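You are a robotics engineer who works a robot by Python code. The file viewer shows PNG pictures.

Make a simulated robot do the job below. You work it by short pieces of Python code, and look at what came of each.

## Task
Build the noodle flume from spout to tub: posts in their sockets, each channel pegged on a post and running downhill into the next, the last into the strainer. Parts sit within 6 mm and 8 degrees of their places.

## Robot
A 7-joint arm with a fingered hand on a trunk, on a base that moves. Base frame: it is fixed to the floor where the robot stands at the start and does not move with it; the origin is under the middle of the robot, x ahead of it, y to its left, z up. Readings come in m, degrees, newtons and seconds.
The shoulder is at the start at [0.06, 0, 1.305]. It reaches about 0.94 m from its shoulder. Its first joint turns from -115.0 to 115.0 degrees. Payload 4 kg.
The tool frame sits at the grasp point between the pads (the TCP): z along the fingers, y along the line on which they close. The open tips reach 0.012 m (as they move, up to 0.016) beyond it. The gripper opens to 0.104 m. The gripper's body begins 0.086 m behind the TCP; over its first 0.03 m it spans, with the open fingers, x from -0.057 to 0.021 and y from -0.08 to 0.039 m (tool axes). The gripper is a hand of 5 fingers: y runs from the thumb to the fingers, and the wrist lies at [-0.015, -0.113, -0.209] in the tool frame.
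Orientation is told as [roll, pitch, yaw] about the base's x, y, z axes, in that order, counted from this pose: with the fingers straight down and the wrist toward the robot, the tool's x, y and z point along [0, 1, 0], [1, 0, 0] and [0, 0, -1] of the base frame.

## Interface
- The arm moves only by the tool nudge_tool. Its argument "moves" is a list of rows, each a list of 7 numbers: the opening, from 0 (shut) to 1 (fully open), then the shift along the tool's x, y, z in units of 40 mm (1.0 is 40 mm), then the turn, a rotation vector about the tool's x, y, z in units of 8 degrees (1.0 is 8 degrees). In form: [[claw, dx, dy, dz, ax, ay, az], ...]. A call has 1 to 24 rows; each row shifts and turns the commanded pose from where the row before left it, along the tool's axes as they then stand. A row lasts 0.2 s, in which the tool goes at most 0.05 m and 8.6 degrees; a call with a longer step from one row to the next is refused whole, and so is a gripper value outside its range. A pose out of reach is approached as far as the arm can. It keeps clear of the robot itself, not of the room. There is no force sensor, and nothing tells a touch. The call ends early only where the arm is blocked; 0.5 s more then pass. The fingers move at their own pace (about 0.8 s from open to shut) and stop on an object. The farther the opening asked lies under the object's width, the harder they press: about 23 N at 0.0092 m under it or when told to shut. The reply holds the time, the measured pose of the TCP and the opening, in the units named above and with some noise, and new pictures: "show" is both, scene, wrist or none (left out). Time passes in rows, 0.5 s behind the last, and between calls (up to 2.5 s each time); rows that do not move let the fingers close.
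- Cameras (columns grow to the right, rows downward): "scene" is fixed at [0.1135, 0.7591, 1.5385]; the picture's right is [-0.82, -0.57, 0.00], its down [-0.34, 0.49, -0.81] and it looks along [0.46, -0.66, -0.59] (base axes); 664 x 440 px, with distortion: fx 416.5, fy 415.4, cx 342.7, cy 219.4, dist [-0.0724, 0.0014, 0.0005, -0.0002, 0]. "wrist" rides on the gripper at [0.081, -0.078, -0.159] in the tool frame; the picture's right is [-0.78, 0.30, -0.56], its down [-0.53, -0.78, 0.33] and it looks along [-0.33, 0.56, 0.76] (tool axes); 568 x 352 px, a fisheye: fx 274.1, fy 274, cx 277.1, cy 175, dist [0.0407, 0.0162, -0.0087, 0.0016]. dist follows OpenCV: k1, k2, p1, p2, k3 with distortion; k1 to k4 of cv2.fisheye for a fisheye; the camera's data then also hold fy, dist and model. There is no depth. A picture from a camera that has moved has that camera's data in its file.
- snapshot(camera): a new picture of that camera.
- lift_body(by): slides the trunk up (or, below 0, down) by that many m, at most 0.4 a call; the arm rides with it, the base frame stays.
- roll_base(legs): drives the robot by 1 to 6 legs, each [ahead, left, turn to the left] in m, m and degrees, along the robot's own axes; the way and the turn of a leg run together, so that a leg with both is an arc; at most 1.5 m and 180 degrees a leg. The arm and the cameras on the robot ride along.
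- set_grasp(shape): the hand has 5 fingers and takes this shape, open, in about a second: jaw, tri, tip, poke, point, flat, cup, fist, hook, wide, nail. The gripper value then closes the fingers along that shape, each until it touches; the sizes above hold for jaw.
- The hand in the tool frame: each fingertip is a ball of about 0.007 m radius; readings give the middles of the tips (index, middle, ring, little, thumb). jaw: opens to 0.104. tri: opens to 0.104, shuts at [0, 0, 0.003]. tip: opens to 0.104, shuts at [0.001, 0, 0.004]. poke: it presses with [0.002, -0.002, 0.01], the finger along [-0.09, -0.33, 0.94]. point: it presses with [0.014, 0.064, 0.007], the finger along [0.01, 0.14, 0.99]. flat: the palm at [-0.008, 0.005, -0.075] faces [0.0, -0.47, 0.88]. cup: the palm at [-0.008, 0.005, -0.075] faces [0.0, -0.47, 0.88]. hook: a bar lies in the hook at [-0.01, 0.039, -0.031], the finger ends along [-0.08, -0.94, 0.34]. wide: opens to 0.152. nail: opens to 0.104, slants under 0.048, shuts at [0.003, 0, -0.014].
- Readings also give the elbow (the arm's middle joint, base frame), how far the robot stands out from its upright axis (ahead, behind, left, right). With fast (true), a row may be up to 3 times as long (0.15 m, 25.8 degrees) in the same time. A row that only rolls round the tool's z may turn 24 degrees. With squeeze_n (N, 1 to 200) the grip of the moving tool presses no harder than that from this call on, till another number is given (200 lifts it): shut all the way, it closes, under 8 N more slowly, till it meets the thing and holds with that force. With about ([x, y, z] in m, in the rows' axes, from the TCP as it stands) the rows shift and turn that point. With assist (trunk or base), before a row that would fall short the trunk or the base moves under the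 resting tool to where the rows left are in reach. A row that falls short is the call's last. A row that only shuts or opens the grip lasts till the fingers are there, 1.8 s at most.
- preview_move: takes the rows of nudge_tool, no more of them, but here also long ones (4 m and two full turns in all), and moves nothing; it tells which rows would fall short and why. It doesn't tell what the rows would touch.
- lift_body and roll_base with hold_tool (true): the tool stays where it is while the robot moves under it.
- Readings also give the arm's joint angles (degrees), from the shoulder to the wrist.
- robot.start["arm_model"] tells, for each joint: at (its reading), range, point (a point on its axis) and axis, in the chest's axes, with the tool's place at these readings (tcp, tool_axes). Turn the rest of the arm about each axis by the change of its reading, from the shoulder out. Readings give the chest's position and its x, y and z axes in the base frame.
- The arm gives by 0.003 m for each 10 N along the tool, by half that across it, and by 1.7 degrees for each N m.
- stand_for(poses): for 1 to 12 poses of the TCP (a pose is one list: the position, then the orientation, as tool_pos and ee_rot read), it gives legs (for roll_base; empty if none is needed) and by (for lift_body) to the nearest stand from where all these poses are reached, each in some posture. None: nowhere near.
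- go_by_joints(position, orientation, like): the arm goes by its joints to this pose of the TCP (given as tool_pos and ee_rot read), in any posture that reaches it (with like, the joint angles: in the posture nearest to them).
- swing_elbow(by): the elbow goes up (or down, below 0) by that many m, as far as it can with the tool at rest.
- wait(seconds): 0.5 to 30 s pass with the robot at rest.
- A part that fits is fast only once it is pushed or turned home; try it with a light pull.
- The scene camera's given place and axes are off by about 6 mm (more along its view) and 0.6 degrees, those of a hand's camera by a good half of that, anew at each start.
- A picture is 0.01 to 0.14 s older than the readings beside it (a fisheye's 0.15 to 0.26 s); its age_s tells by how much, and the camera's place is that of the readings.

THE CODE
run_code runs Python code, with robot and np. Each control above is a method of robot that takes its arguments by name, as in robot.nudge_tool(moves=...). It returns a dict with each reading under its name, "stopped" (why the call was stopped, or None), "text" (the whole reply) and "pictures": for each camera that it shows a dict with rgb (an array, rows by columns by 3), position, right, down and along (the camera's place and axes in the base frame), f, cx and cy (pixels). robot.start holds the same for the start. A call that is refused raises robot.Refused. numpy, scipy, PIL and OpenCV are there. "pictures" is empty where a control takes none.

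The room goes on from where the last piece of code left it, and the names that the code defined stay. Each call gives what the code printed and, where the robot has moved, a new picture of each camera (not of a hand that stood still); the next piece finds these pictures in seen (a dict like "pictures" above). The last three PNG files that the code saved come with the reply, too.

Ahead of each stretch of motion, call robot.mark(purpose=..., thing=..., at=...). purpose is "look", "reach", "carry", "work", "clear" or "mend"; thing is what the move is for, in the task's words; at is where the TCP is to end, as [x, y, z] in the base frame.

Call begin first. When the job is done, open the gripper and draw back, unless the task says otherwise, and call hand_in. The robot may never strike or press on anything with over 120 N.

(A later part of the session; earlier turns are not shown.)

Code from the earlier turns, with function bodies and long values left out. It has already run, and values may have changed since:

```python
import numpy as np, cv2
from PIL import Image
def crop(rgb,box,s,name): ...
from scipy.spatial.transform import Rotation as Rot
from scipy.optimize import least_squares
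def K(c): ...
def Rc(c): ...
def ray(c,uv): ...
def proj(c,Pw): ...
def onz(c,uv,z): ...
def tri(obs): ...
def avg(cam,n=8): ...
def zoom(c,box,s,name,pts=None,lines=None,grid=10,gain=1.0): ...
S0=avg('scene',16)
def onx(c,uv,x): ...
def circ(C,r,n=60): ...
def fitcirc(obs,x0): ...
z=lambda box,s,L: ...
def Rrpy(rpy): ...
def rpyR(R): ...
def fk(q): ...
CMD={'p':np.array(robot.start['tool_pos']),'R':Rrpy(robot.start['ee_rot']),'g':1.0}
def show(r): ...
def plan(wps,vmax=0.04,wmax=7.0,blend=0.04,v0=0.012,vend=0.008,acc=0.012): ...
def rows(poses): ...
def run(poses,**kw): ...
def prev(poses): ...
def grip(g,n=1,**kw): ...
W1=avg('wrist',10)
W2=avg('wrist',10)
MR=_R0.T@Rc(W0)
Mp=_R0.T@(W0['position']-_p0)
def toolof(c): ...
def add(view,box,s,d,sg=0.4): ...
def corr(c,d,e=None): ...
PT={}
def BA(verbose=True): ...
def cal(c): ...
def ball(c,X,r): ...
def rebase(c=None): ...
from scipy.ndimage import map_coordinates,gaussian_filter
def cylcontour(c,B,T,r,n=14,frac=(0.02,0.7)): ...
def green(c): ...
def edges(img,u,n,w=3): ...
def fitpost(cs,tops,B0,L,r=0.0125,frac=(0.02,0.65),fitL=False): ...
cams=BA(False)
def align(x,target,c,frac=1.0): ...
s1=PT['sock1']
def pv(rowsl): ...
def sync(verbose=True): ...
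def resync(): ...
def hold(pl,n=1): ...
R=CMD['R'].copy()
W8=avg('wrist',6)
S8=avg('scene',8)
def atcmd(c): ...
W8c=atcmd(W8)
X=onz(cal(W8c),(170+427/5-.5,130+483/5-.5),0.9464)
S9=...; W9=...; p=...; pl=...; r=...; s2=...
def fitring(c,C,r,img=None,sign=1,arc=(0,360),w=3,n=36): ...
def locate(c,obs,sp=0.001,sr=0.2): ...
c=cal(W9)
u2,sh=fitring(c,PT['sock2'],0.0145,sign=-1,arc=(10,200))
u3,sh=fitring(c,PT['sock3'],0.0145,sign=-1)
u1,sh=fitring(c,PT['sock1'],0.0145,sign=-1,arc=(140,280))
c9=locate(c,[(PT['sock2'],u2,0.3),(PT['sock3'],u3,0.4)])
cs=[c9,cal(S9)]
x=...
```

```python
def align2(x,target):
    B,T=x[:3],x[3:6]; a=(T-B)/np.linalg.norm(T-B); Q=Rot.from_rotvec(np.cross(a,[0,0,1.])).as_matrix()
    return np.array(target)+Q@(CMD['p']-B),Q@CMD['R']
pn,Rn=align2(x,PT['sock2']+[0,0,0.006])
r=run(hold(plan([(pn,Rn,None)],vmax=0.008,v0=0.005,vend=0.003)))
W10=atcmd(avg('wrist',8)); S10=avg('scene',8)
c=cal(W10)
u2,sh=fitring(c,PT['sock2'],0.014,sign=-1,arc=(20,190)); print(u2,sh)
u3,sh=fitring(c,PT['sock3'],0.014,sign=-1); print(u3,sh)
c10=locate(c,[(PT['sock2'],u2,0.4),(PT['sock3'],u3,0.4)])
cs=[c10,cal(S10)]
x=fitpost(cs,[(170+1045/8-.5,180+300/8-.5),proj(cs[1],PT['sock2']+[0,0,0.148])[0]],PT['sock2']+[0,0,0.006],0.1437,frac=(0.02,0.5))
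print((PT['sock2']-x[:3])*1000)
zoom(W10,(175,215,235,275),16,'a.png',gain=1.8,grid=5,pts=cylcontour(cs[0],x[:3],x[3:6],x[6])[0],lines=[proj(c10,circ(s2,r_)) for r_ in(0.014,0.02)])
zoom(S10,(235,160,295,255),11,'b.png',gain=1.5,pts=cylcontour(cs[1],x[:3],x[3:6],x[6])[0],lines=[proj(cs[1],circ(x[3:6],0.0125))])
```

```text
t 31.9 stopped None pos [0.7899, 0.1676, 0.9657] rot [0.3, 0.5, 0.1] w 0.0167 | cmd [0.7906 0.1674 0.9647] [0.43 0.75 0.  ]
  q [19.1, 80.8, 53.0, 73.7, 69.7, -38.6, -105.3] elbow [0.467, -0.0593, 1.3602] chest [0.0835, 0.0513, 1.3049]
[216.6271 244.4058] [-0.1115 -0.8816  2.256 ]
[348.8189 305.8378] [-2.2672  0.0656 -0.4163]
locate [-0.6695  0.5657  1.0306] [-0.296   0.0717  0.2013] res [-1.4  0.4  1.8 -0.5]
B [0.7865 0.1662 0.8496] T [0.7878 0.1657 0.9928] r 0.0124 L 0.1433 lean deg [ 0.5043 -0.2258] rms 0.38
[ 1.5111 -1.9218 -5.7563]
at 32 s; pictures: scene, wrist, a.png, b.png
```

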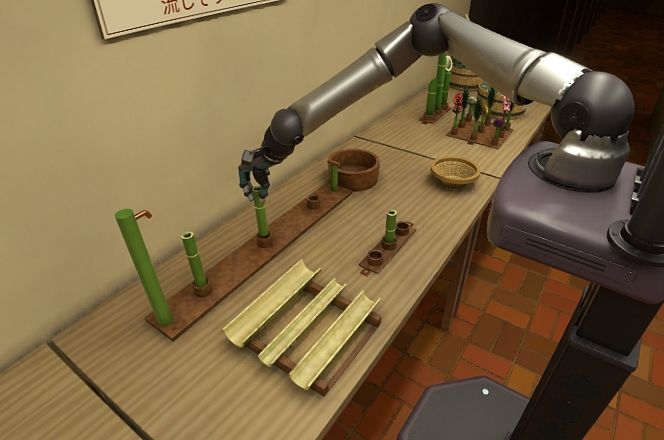

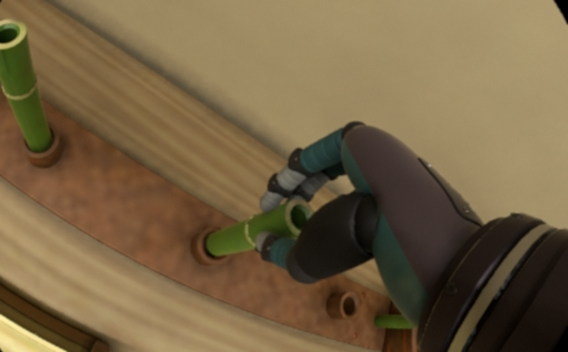

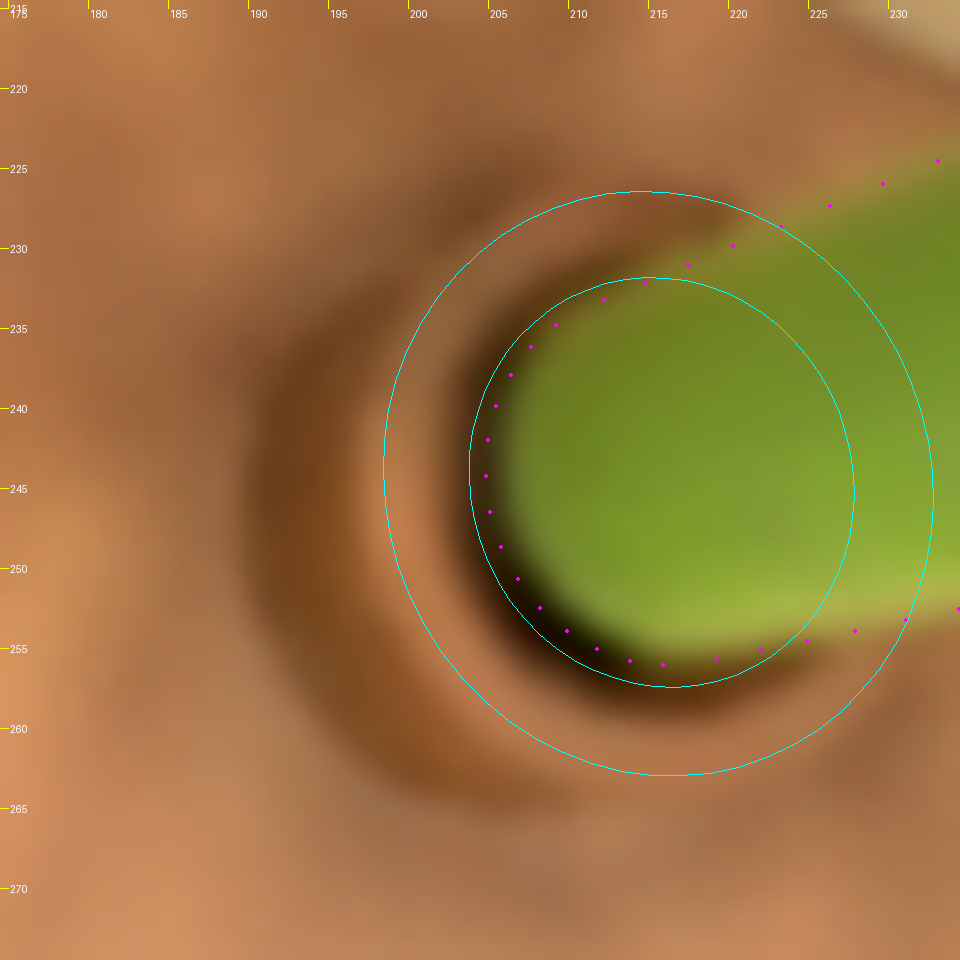

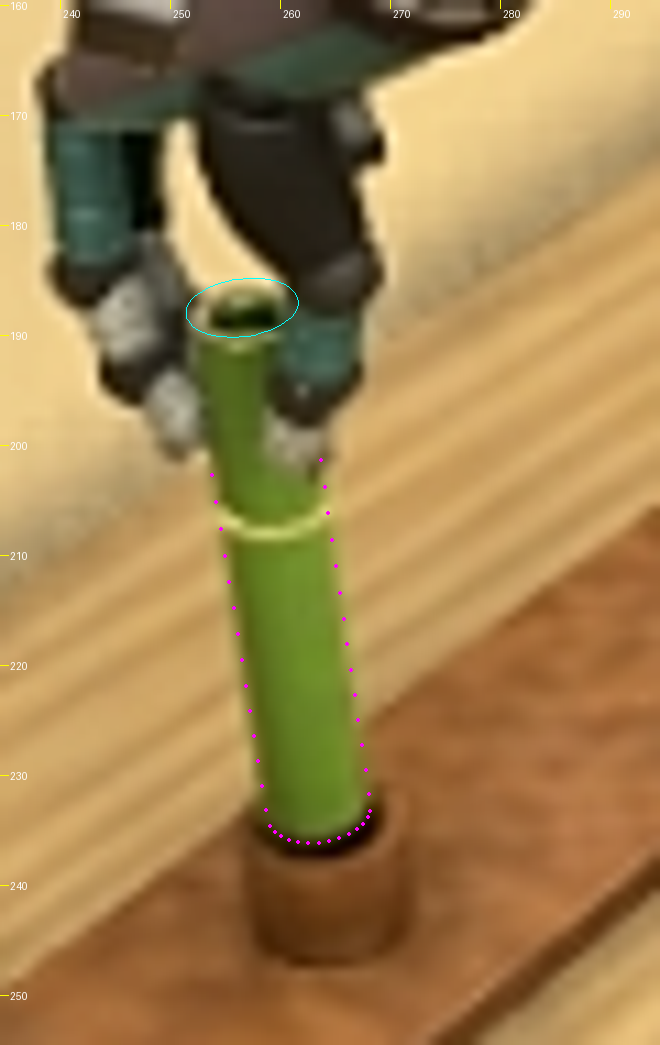

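```python
p=CMD['p'].copy(); d=np.array([0.0002,-0.0005,0])
pl=plan([(p+d+[0,0,-0.012],None,None,0.004),(p+d+[0,0,-0.040],None,None,0.008)],v0=0.003,vend=0.003,blend=0.002)
r=run(hold(pl)); print(r['fingertips'])
W11=avg('wrist',4); S11=avg('scene',6); print(toolof(W11)[0],rpyR(toolof(W11)[1]))
zoom(W11,(160,180,320,290),7,'a.png',gain=1.5)
c=cal(S11)
zoom(S11,(235,160,295,255),11,'b.png',gain=1.5,lines=[proj(c,circ([s2[0],s2[1],0.987-0.031],0.0125))])
```

```text
t 33.8 stopped None pos [0.7925, 0.1671, 0.9311] rot [0.4, 0.3, 0.0] w 0.0166 | cmd [0.7908 0.1669 0.9247] [0.43 0.75 0.  ]
  q [17.9, 85.2, 52.0, 70.3, 66.2, -37.0, -103.8] elbow [0.4725, -0.0509, 1.3366] chest [0.0812, 0.0515, 1.3052]
[[0.0081, 0.0109, 0.0027], [-0.0106, 0.0161, 0.0028], [-0.0251, -0.0039, -0.0661], [-0.0371, -0.005, -0.071], [-0.0012, -0.0157, 0.002]]
[0.7926 0.1677 0.9323] [ 0.2988  0.2431 -0.0328]
at 34 s; pictures: scene, wrist, a.png, b.png
```

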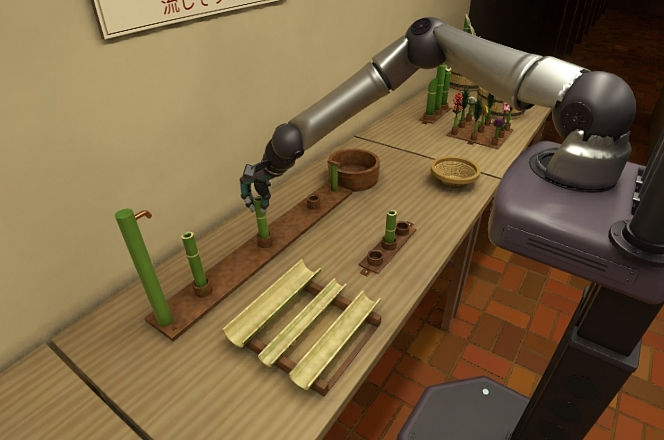

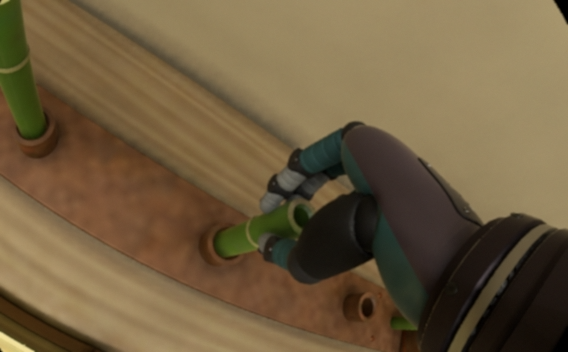

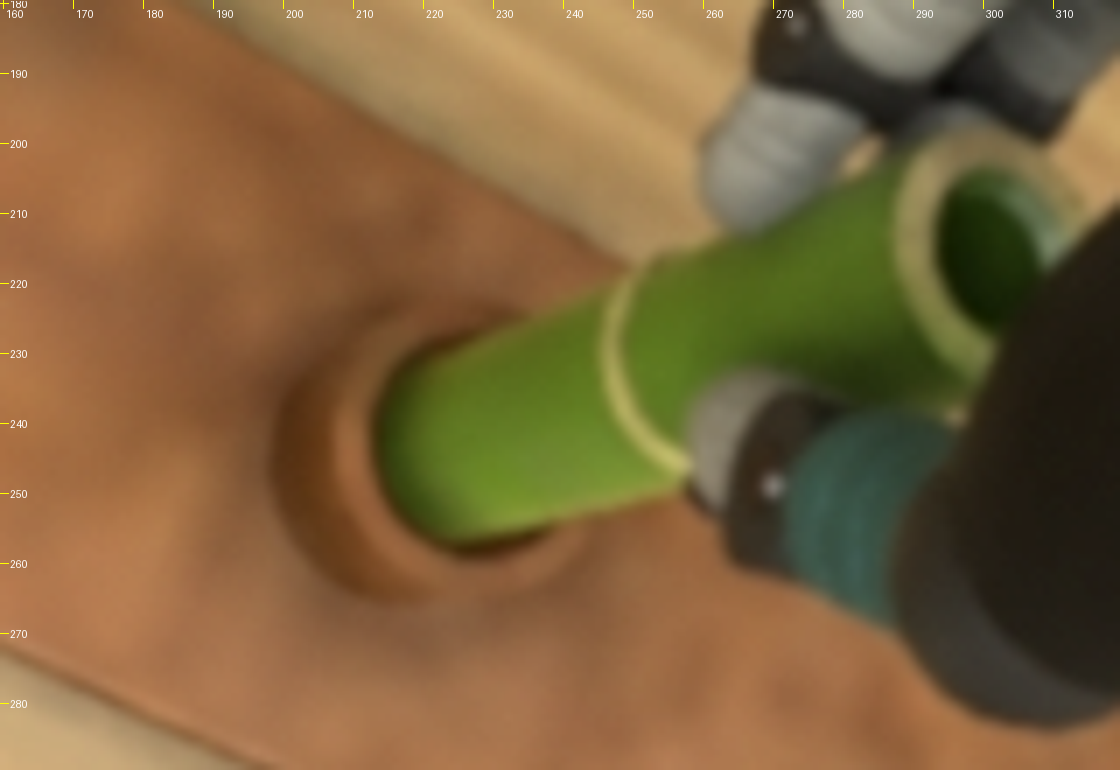

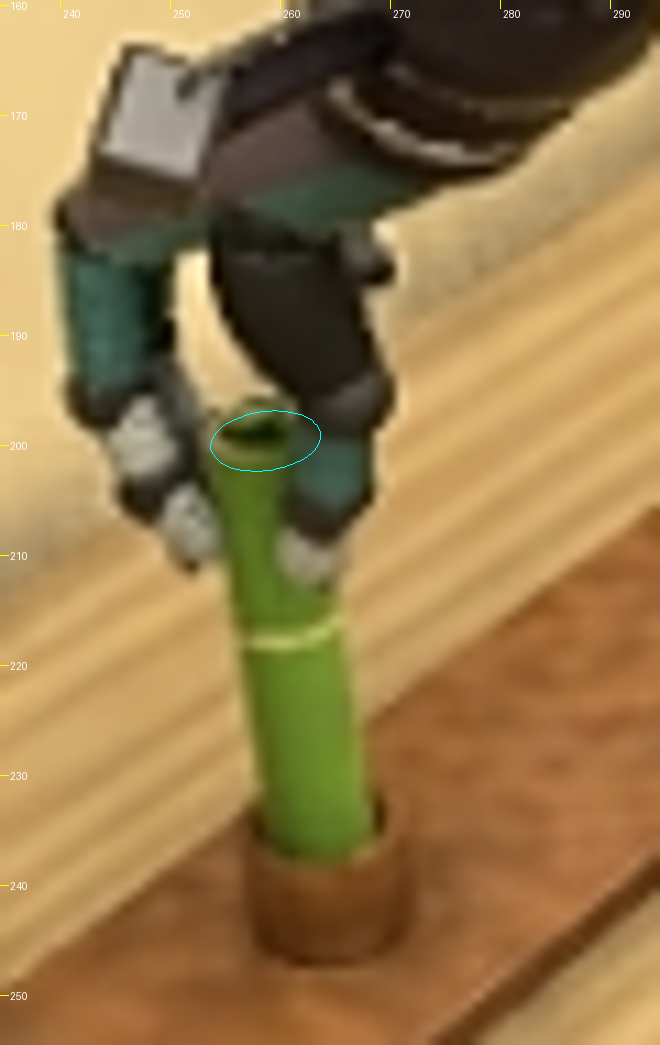

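```python
resync()
p=CMD['p'].copy(); R=CMD['R'].copy()
robot.mark(purpose='clear',thing='middle post',at=[0.788,0.165,1.0])
pl=[(p+[-0.001,0,0.005],R,0.0),(p+[-0.002,-0.001,0.007],R,0.3),(p+[-0.002,-0.002,0.008],R,0.5),(p+[-0.002,-0.002,0.015],R,0.5)]
run(pl)
robot.mark(purpose='reach',thing='short post',at=[0.511,-0.026,0.897])
pl=plan([([0.788,0.165,1.012],[0,0,0],0.5,0.03),([0.5115,-0.0265,0.985],None,0.5),([0.5115,-0.0265,0.897],None,0.45,0.018)],blend=0.035,vmax=0.045,v0=0.015,vend=0.005)
r=run(pl+[(pl[-1][0],pl[-1][1],0.45)]+[(pl[-1][0],pl[-1][1],0.0)]*2); print(r['fingertips'])
if 0.010<r['gripper_width']<0.026:
    p=CMD['p'].copy(); s3=PT['sock3']
    tgt=np.array([s3[0]+0.001,s3[1],s3[2]+0.012+0.091])
    robot.mark(purpose='carry',thing='short post',at=[float(tgt[0]),float(tgt[1]),0.905])
    pl=plan([(p+[0,0,0.07],None,None,0.025),([tgt[0]-0.01,tgt[1],0.975],None,None),(tgt,None,None,0.015)],blend=0.035,vmax=0.045,v0=0.006,vend=0.005)
    r=run(hold(pl,2)); print(r['fingertips'])
    W12=atcmd(avg('wrist',8)); S12=avg('scene',8)
    c=cal(W12); zoom(W12,(180,180,330,280),8,'a.png',gain=1.5,lines=[proj(c,circ(s3,r_)) for r_ in(0.0145,0.02)])
    c=cal(S12); zoom(S12,(285,135,345,220),12,'b.png',gain=1.5,lines=[proj(c,circ(s3,r_)) for r_ in(0.0145,0.02)])
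```

```text
sync [0.7908 0.1665 0.9242] [ 0.4311  0.8661 -0.0071] n 25 res 0.0007 dcmd [ 0.  -0.4 -0.5]
t 35.2 stopped None pos [0.7891, 0.1639, 0.9405] rot [0.3, 0.6, 0.0] w 0.0515 | cmd [0.7888 0.1645 0.9392] [ 0.43  0.87 -0.01]
  q [18.8, 83.6, 52.0, 72.6, 66.5, -37.5, -103.3] elbow [0.4708, -0.0594, 1.3414] chest [0.083, 0.0513, 1.3041]
t 41.6 stopped None pos [0.5109, -0.0277, 0.8957] rot [-0.2, 0.2, -0.2] w 0.0142 | cmd [ 0.5115 -0.0265  0.897 ] [0. 0. 0.]
  q [69.1, 86.1, 44.0, 122.0, 13.9, -42.4, -82.6] elbow [0.2655, -0.2767, 1.3305] chest [0.0814, 0.0491, 1.3076]
[[0.0096, 0.0129, 0.0054], [-0.0095, 0.0115, 0.0039], [-0.0253, -0.0073, -0.064], [-0.0377, -0.006, -0.069], [-0.0013, -0.02, 0.0028]]
t 44.9 stopped None pos [0.7936, -0.0537, 0.9468] rot [-0.3, 0.2, -0.2] w 0.0131 | cmd [ 0.792  -0.0528  0.9469] [0. 0. 0.]
  q [31.4, 74.8, 32.6, 71.1, 97.3, -13.2, -133.1] elbow [0.428, -0.1268, 1.3965] chest [0.0823, 0.0504, 1.3055]
[[0.0078, 0.0121, 0.004], [-0.0092, 0.0105, 0.0036], [-0.0237, -0.0041, -0.066], [-0.0367, -0.006, -0.0699], [-0.0013, -0.02, 0.0028]]
at 45 s; pictures: scene, wrist, a.png, b.png
```

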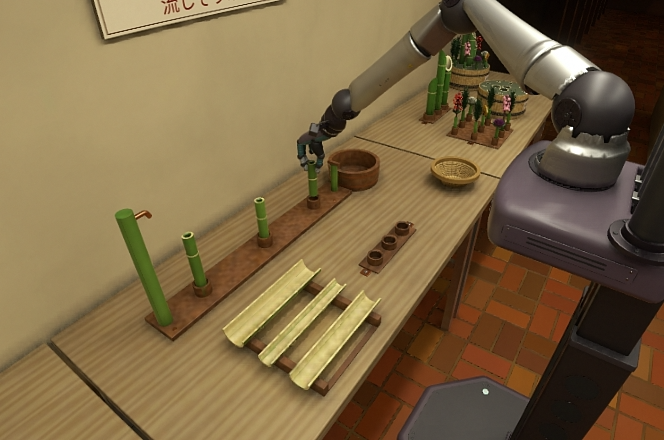

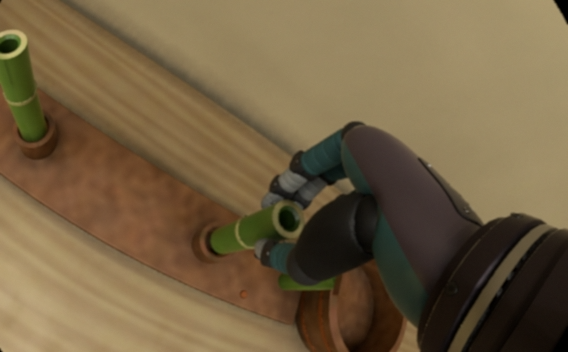

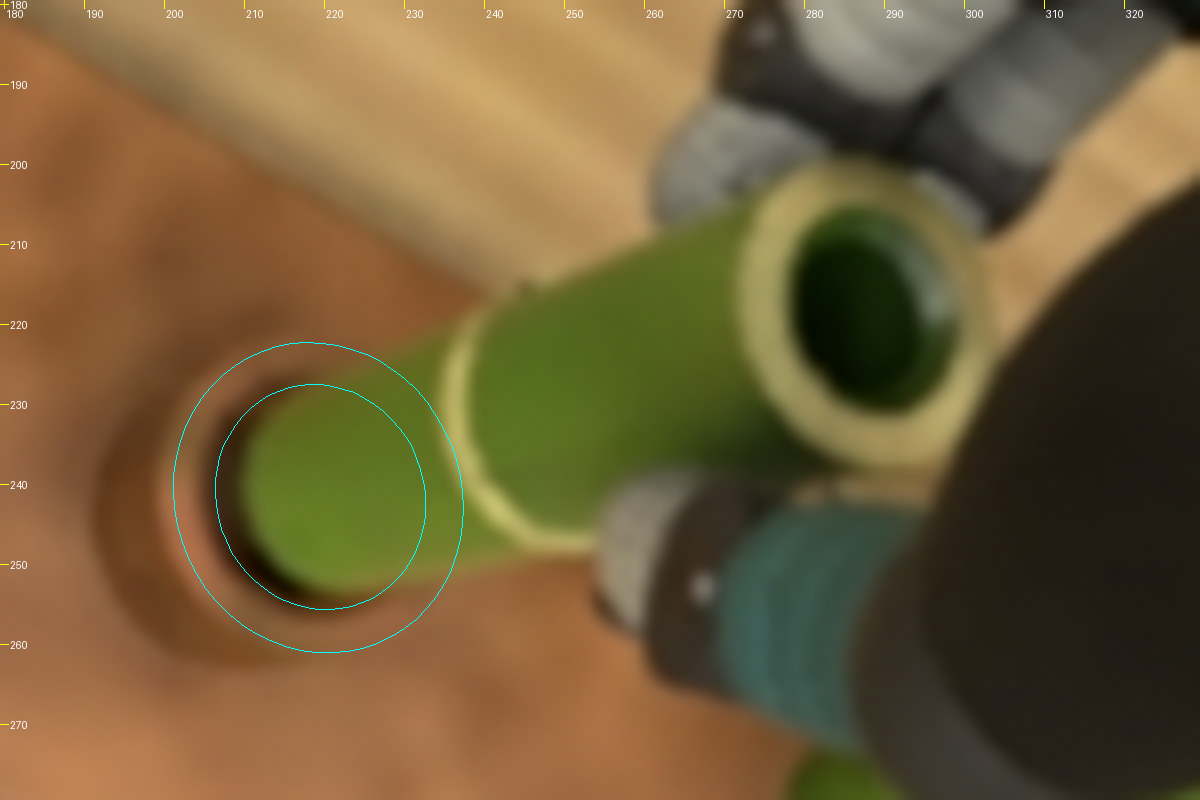

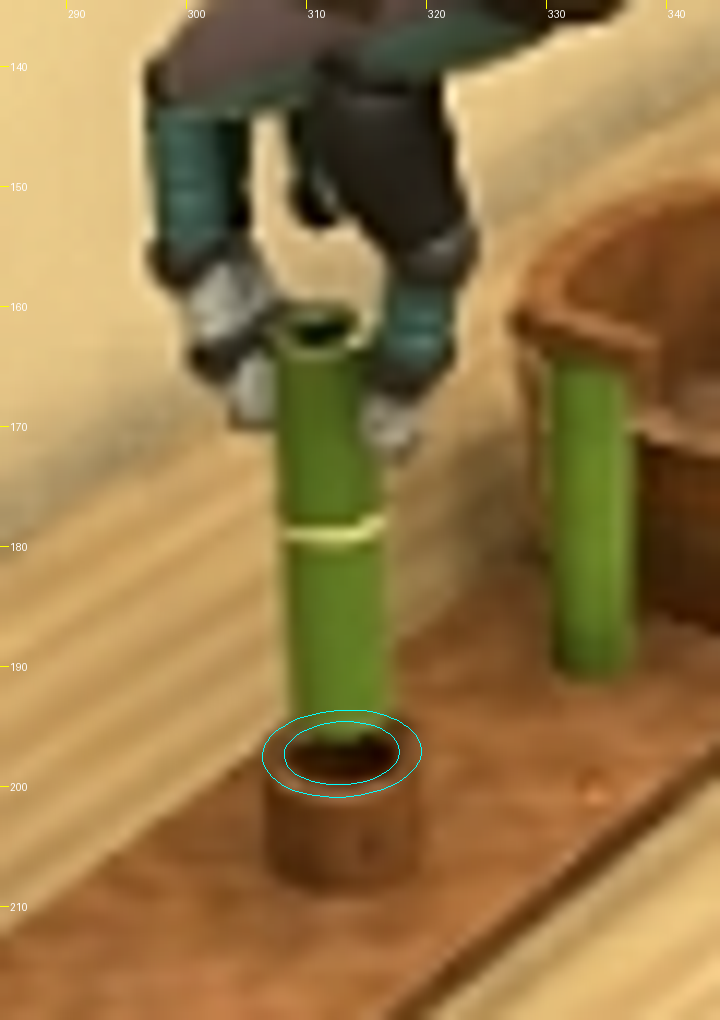

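```python
c=cal(W12)
u3,sh=fitring(c,PT['sock3']+[0,0,0],0.02,sign=1,arc=(70,180),w=3); print('outer',u3,sh)
u3,sh=fitring(c,PT['sock3'],0.0145,sign=-1,arc=(20,190)); print('inner',u3,sh)
zoom(W12,(190,215,260,305),11,'c.png',gain=1.8,grid=5,pts=proj(c,[PT['nail3'],PT['sock3']]))
c12=locate(c,[(PT['sock3'],np.array([218.0,241.0]),0.3)])
cs=[c12,cal(S12)]
x=fitpost(cs,[(180+865/8-.5,180+312/8-.5),(285+317/12-.5,135+329/12-.5)],PT['sock3']+[0,0,0.013],0.1127,frac=(0.02,0.5))
print((PT['sock3']-x[:3])*1000, proj(c12,x[:3]),proj(c12,PT['nail3']))
zoom(W12,(190,210,250,270),16,'a.png',gain=1.8,grid=5,pts=cylcontour(cs[0],x[:3],x[3:6],x[6])[0],lines=[proj(c12,circ(s3,r_)) for r_ in(0.0145,0.02)])
```

```text
outer [218.2997 241.4865] [-1.5215 -0.0485  0.3561]
inner [218.9667 240.7951] [-0.8544 -0.7399  0.9722]
locate [ 0.1102 -0.8716  0.301 ] [-0.1759 -0.0368 -0.0422] res [0.3 0.1]
B [ 0.7884 -0.0516  0.8563] T [ 0.787  -0.0505  0.9687] r 0.0125 L 0.1125 lean deg [-0.6829  0.5645] rms 0.4
[  2.6054  -1.1417 -12.4014] [[220.8464 241.2149]] [[242.0259 294.1644]]
at 45 s; pictures: c.png, a.png
```

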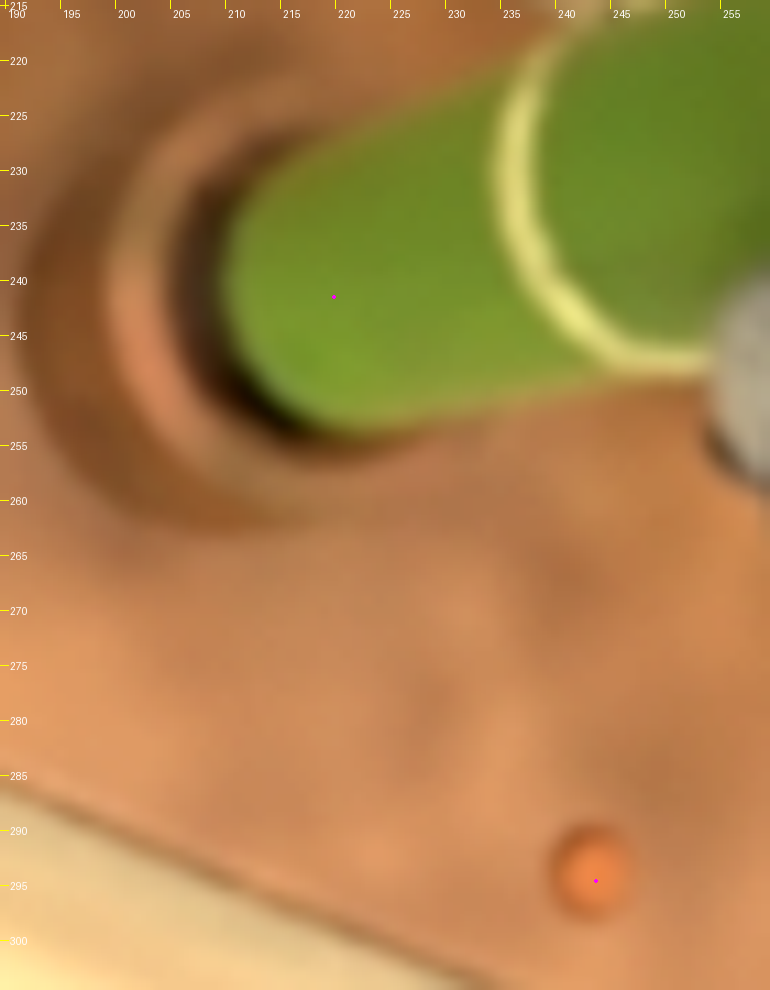

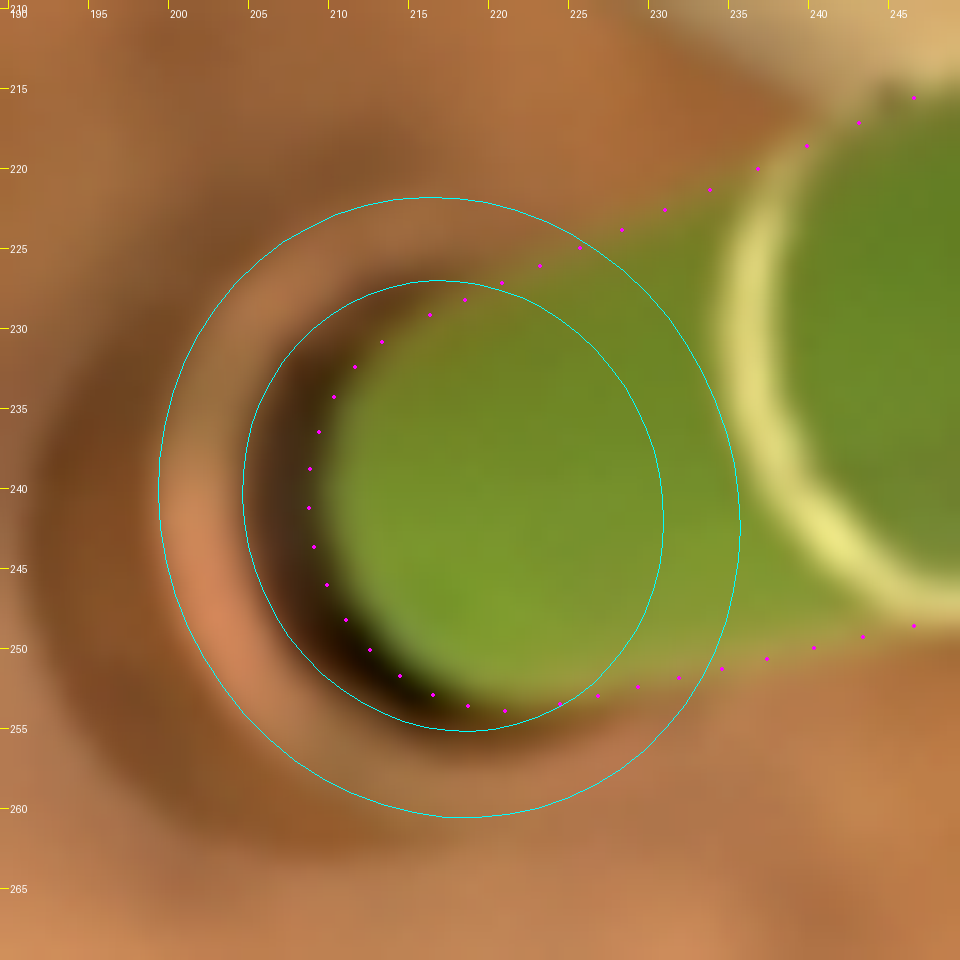

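```python
p=CMD['p'].copy(); d=np.array([0.0021,-0.0006,0])
pl=plan([(p+d+[0,0,-0.006],None,None,0.004),(p+d+[0,0,-0.018],None,None,0.004),(p+d+[0,0,-0.0455],None,None,0.008)],v0=0.003,vend=0.003,blend=0.002)
r=run(hold(pl)); print(r['fingertips'])
W13=avg('wrist',4); S13=avg('scene',6); print(toolof(W13)[0],rpyR(toolof(W13)[1]))
zoom(W13,(180,180,400,352),5,'a.png',gain=1.5)
c=cal(S13)
zoom(S13,(285,135,345,220),12,'b.png',gain=1.5,lines=[proj(c,circ([s3[0],s3[1],0.987-0.062],0.0125))])
```

```text
t 47.5 stopped None pos [0.7939, -0.0545, 0.904] rot [-0.2, -0.1, -0.1] w 0.0128 | cmd [ 0.7941 -0.0534  0.9014] [0. 0. 0.]
  q [28.2, 79.5, 27.8, 66.7, 93.9, -9.3, -127.8] elbow [0.4426, -0.114, 1.3687] chest [0.0822, 0.0496, 1.3052]
[[0.0103, 0.012, 0.0045], [-0.0086, 0.0103, 0.0022], [-0.0237, -0.0041, -0.066], [-0.0367, -0.006, -0.0699], [-0.0013, -0.02, 0.0028]]
[ 0.7947 -0.0539  0.9037] [-0.2904 -0.149  -0.1208]
at 47 s; pictures: scene, wrist, a.png, b.png
```

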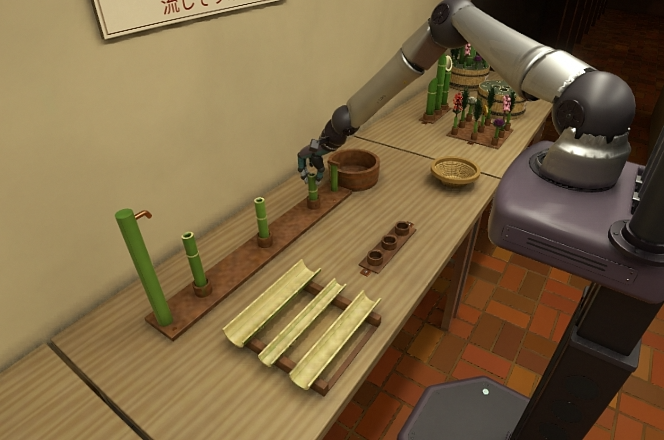

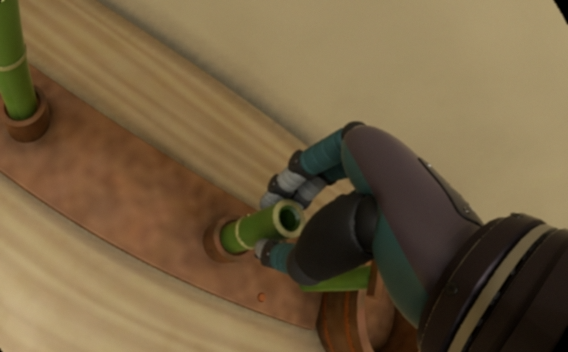

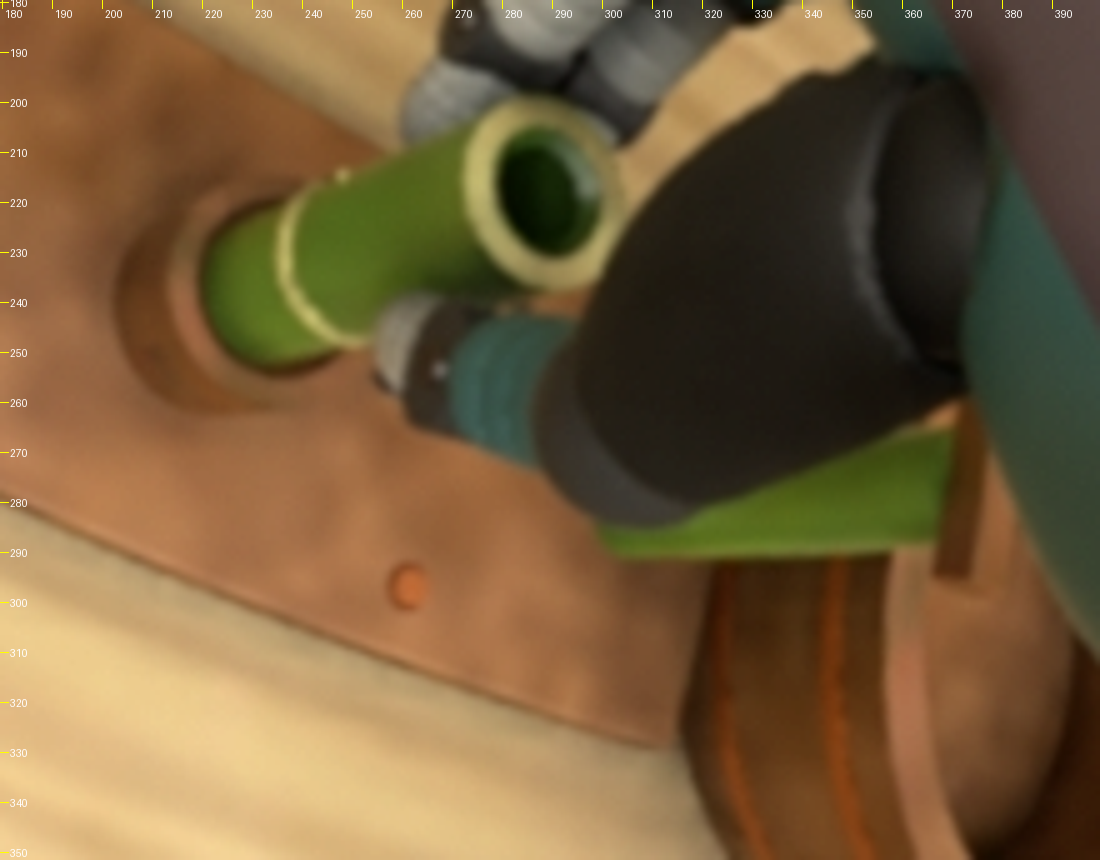

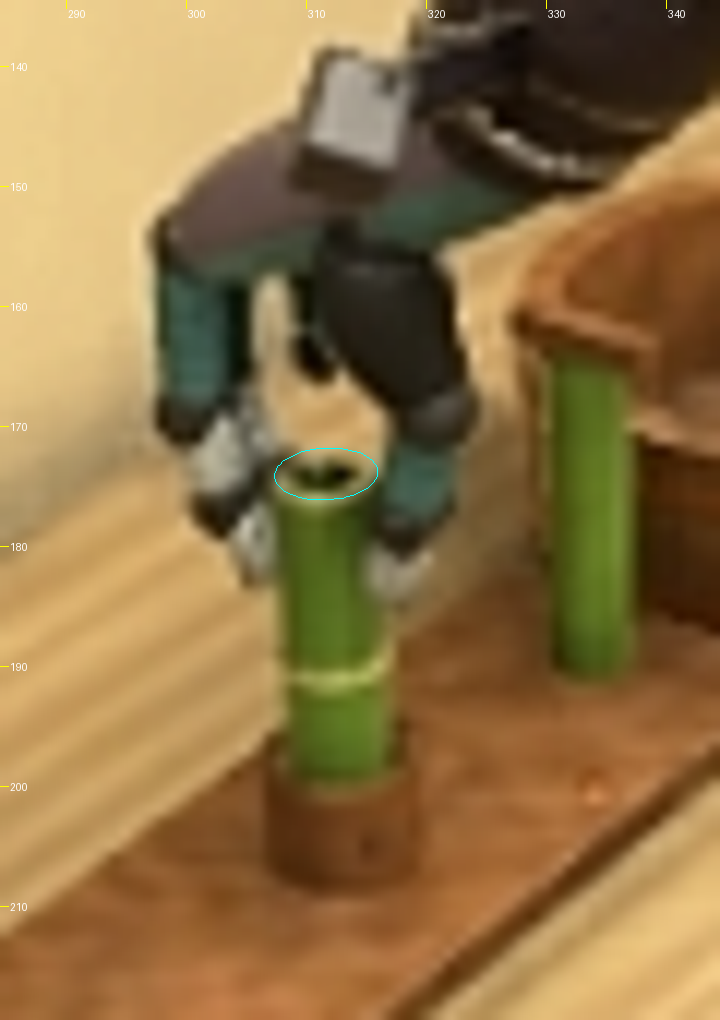

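```python
cS=cal(S0);cW0=cams['W0'];cW1=cams['W1'];cW2=cams['W2']
so=fitcirc([(cS,z((415,140),10,[(160,262),(350,158),(500,178),(600,230),(657,310),(600,375),(470,403),(300,375),(200,320)])),
            (cW0,z((200,150),8,[(375,118),(500,160),(610,265),(665,430),(620,590),(450,677),(300,625),(190,500),(155,360),(220,190)]))],[0.5,-0.44,0.86,0.08])
si=fitcirc([(cS,z((415,140),10,[(198,255),(360,178),(500,198),(590,245),(622,305),(570,362),(470,380),(320,357),(230,310)])),
            (cW0,z((200,150),8,[(380,155),(500,195),(590,290),(628,440),(585,565),(450,628),(320,585),(235,490),(205,360),(250,215)]))],[0.5,-0.44,0.86,0.07])
to=fitcirc([(cS,z((295,135),8,[(262,205),(350,132),(480,113),(600,135),(680,210),(610,290),(480,311),(370,295)])),
            (cW0,z((140,0),8,[(730,398),(850,435),(970,540),(1027,690),(970,790),(880,815),(740,780),(620,675),(567,525),(620,430)]))],[0.79,-0.27,0.87,0.08])
ti=fitcirc([(cS,z((295,135),8,[(297,200),(370,143),(480,127),(590,148),(650,212),(590,270),(480,290),(380,277)])),
            (cW0,z((140,0),8,[(735,427),(850,465),(950,555),(995,680),(950,757),(880,776),(750,745),(650,650),(608,530),(650,452)]))],[0.79,-0.27,0.87,0.07])
for n,r_ in zip(['so','si','to','ti'],[so,si,to,ti]): print(n,r_)
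def rings(c,C,rs,dz=0): return [proj(c,circ(np.array(C[:3])+[0,0,dz],r_)) for r_ in rs]
def stack(names,out):
    ims=[Image.open(n) for n in names]; W=sum(i.width for i in ims);H=max(i.height for i in ims); im=Image.new('RGB',(W,H)); x=0
    for i in ims: im.paste(i,(x,0)); x+=i.width
    im.save(out)
ST=(so[0][:3]+si[0][:3])/2; TB=(to[0][:3]+ti[0][:3])/2
zoom(S0,(420,145,490,195),10,'/tmp/1.png',lines=rings(cS,ST,(so[0][3],si[0][3]))+rings(cS,ST,(so[0][3],),-0.012))
zoom(W1,(215,195,300,285),7,'/tmp/2.png',lines=rings(cW1,ST,(so[0][3],si[0][3])))
stack(['/tmp/1.png','/tmp/2.png'],'a.png')
zoom(S0,(320,140,390,195),10,'/tmp/1.png',lines=rings(cS,TB,(to[0][3],ti[0][3])))
zoom(W1,(195,65,285,150),7,'/tmp/2.png',lines=rings(cW1,TB,(to[0][3],ti[0][3])))
stack(['/tmp/1.png','/tmp/2.png'],'b.png')
zoom(W2,(330,275,420,352),7,'/tmp/1.png',lines=rings(cW2,ST,(so[0][3],si[0][3])))
zoom(W12,(285,250,420,352),6,'/tmp/2.png',gain=1.5,lines=rings(c12,TB,(to[0][3],ti[0][3])))
stack(['/tmp/1.png','/tmp/2.png'],'c.png')
```

```text
so (array([ 0.5023, -0.4532,  0.8555,  0.082 ]), array([ 0.2,  1.5,  1.7, -2.3, -0.3, -0.4,  1.4,  0.4, -0.8,  0.6, -1.4, -0.7,  0.4,  0.3,  0. , -0.7,  0.4,  0.7, -0.8]))
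si (array([ 0.5021, -0.4526,  0.8561,  0.0692]), array([ 0.1, -1.3,  0. ,  0.6,  1. ,  1.4,  0.5, -0.8, -0.5,  1.3,  0.2,  0.2, -0.2,  0.1, -0.7, -0.8, -0.4, -1.4,  0.6]))
to (array([ 0.794 , -0.2767,  0.8695,  0.0878]), array([-0.6, -2.5, -1.4, -1.2, -0.3,  1.6, -0.4, -2.7,  2.6,  2.9,  1. ,  1. , -0.4,  0.2,  1.8,  0.1, -0.7, -1.1]))
ti (array([ 0.7936, -0.2768,  0.8705,  0.0733]), array([-0.1, -2.8, -2.2, -0.6,  1.2, -0.2, -1.1, -1.2,  2.6,  1.1,  0.4,  1.7,  0.8, -0.1,  1.2, -1.3, -0.2,  0.7]))
at 47 s; pictures: 1.png, 2.png, c.png
```

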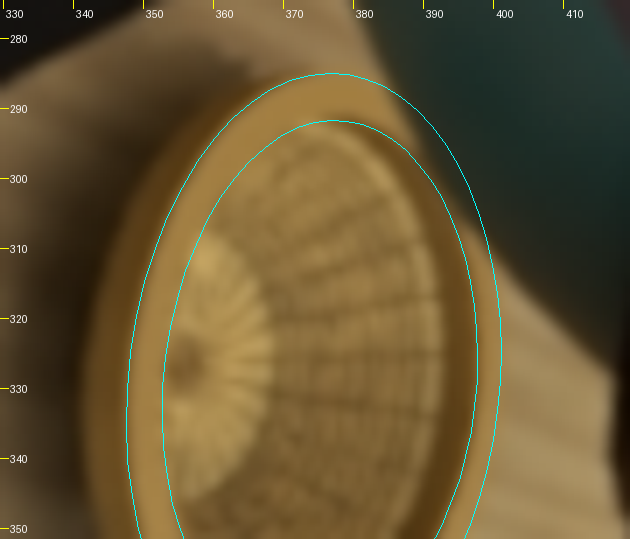

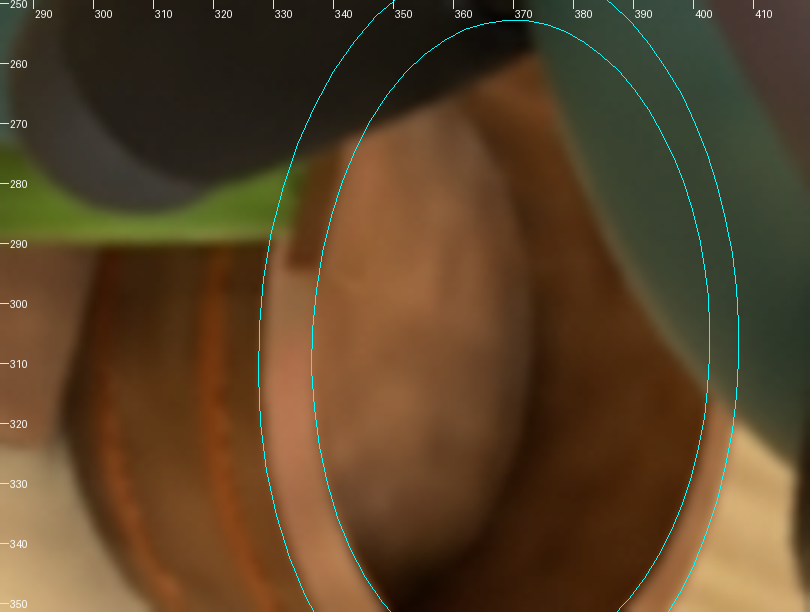

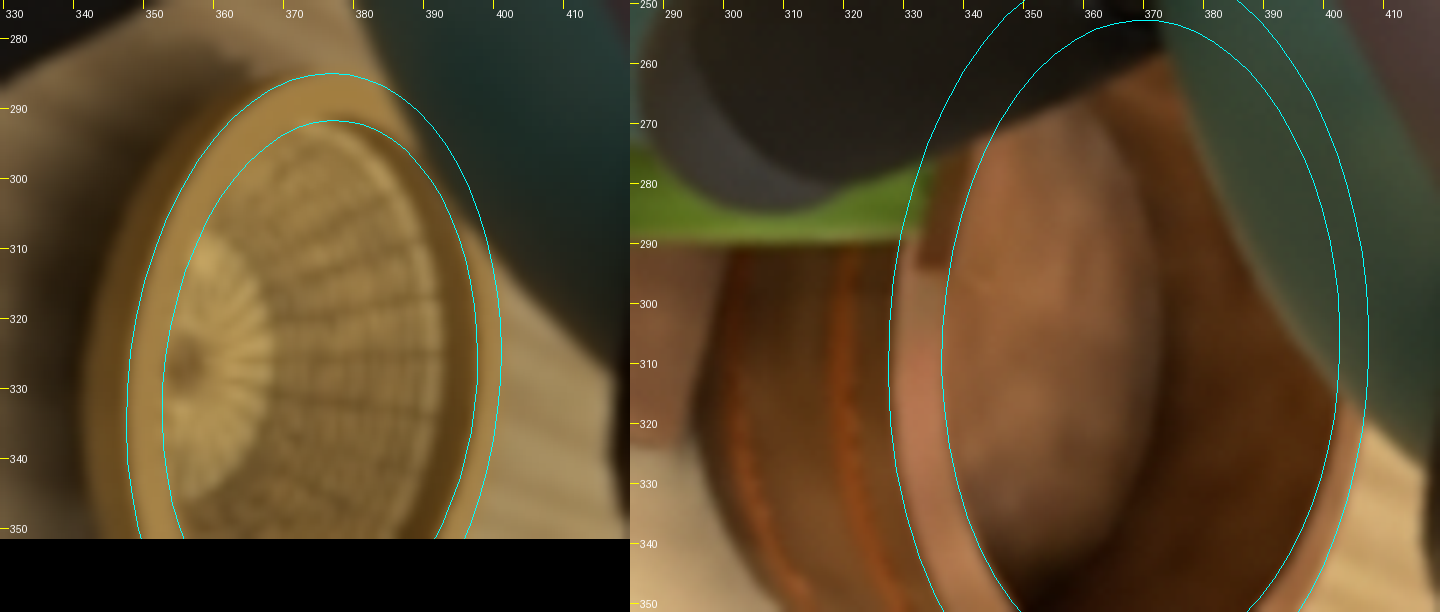

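```python
def stack(names,out):
    import os
    ims=[Image.open(n).copy() for n in names]; W=sum(i.width for i in ims);H=max(i.height for i in ims); im=Image.new('RGB',(W,H)); x=0
    for i in ims: im.paste(i,(x,0)); x+=i.width
    for n in names: os.remove(n)
    im.save(out)
resync()
p=CMD['p'].copy(); R=CMD['R'].copy()
yaw=-25; dirv=np.array([np.cos(np.radians(yaw)),np.sin(np.radians(yaw)),0]); G=ST-0.0753*dirv+[0,0,-0.003]; print(G)
rel=[(p+[-0.0005,0,0.002],R,0.0),(p+[-0.001,0,0.003],R,0.3),(p+[-0.002,0,0.004],R,0.5),(p+[-0.002,0,0.011],R,0.5)]
robot.mark(purpose='clear',thing='short post',at=[0.791,-0.053,0.98])
run(rel)
pl=plan([([0.791,-0.053,0.985],[0,0,0],0.5,0.03),([G[0]+0.01,G[1]+0.01,0.96],[0,0,yaw],0.35),(G+[0,0,0.03],None,0.35,0.025)],blend=0.035,vmax=0.045,v0=0.015)
t=robot.preview_move(moves=rows(pl))['text']; print(len(pl),t)
if 'every row' in t:
    robot.mark(purpose='reach',thing='strainer',at=[float(v) for v in G])
    r=run(hold(pl,1))
    W14=atcmd(avg('wrist',6)); S14=avg('scene',6)
    c=cal(W14); zoom(W14,(130,40,420,330),4,'a.png',lines=rings(c,ST,(0.082,0.0692)))
    zoom(S14,(170,150,345,305),6,'b.png',gain=1.3,lines=[proj(cS,circ([PT[k][0],PT[k][1],h],0.0125)) for k,h in(('sock1',0.987),('sock2',0.956),('sock3',0.925))])
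```

```text
sync [ 0.7943 -0.0534  0.9017] [-0.014  -0.1626  0.0045] n 20 res 0.001 dcmd [ 0.2 -0.1  0.3]
[ 0.434  -0.4211  0.8528]
t 48.9 stopped None pos [0.7912, -0.0534, 0.913] rot [-0.2, 0.1, -0.2] w 0.0514 | cmd [ 0.7923 -0.0534  0.9127] [-0.01 -0.16  0.  ]
  q [28.6, 77.7, 27.6, 68.7, 93.5, -9.4, -126.8] elbow [0.4412, -0.1108, 1.3776] chest [0.0826, 0.0512, 1.3044]
19 every row is in reach
fingertips at the last pose, as now bent (base frame): [[0.467, -0.427, 0.88], [0.459, -0.443, 0.88], [0.418, -0.441, 0.942], [0.411, -0.451, 0.949], [0.401, -0.407, 0.881]]
t 53.2 stopped None pos [0.4328, -0.4221, 0.8828] rot [0.3, 0.2, -24.9] w 0.0369 | cmd [ 0.434  -0.4211  0.8828] [  0.   0. -25.]
  q [90.4, 78.4, 32.1, 84.0, 40.3, 1.7, -103.5] elbow [0.1373, -0.2907, 1.3761] chest [0.0799, 0.0481, 1.304]
at 53 s; pictures: scene, wrist, a.png, b.png
```

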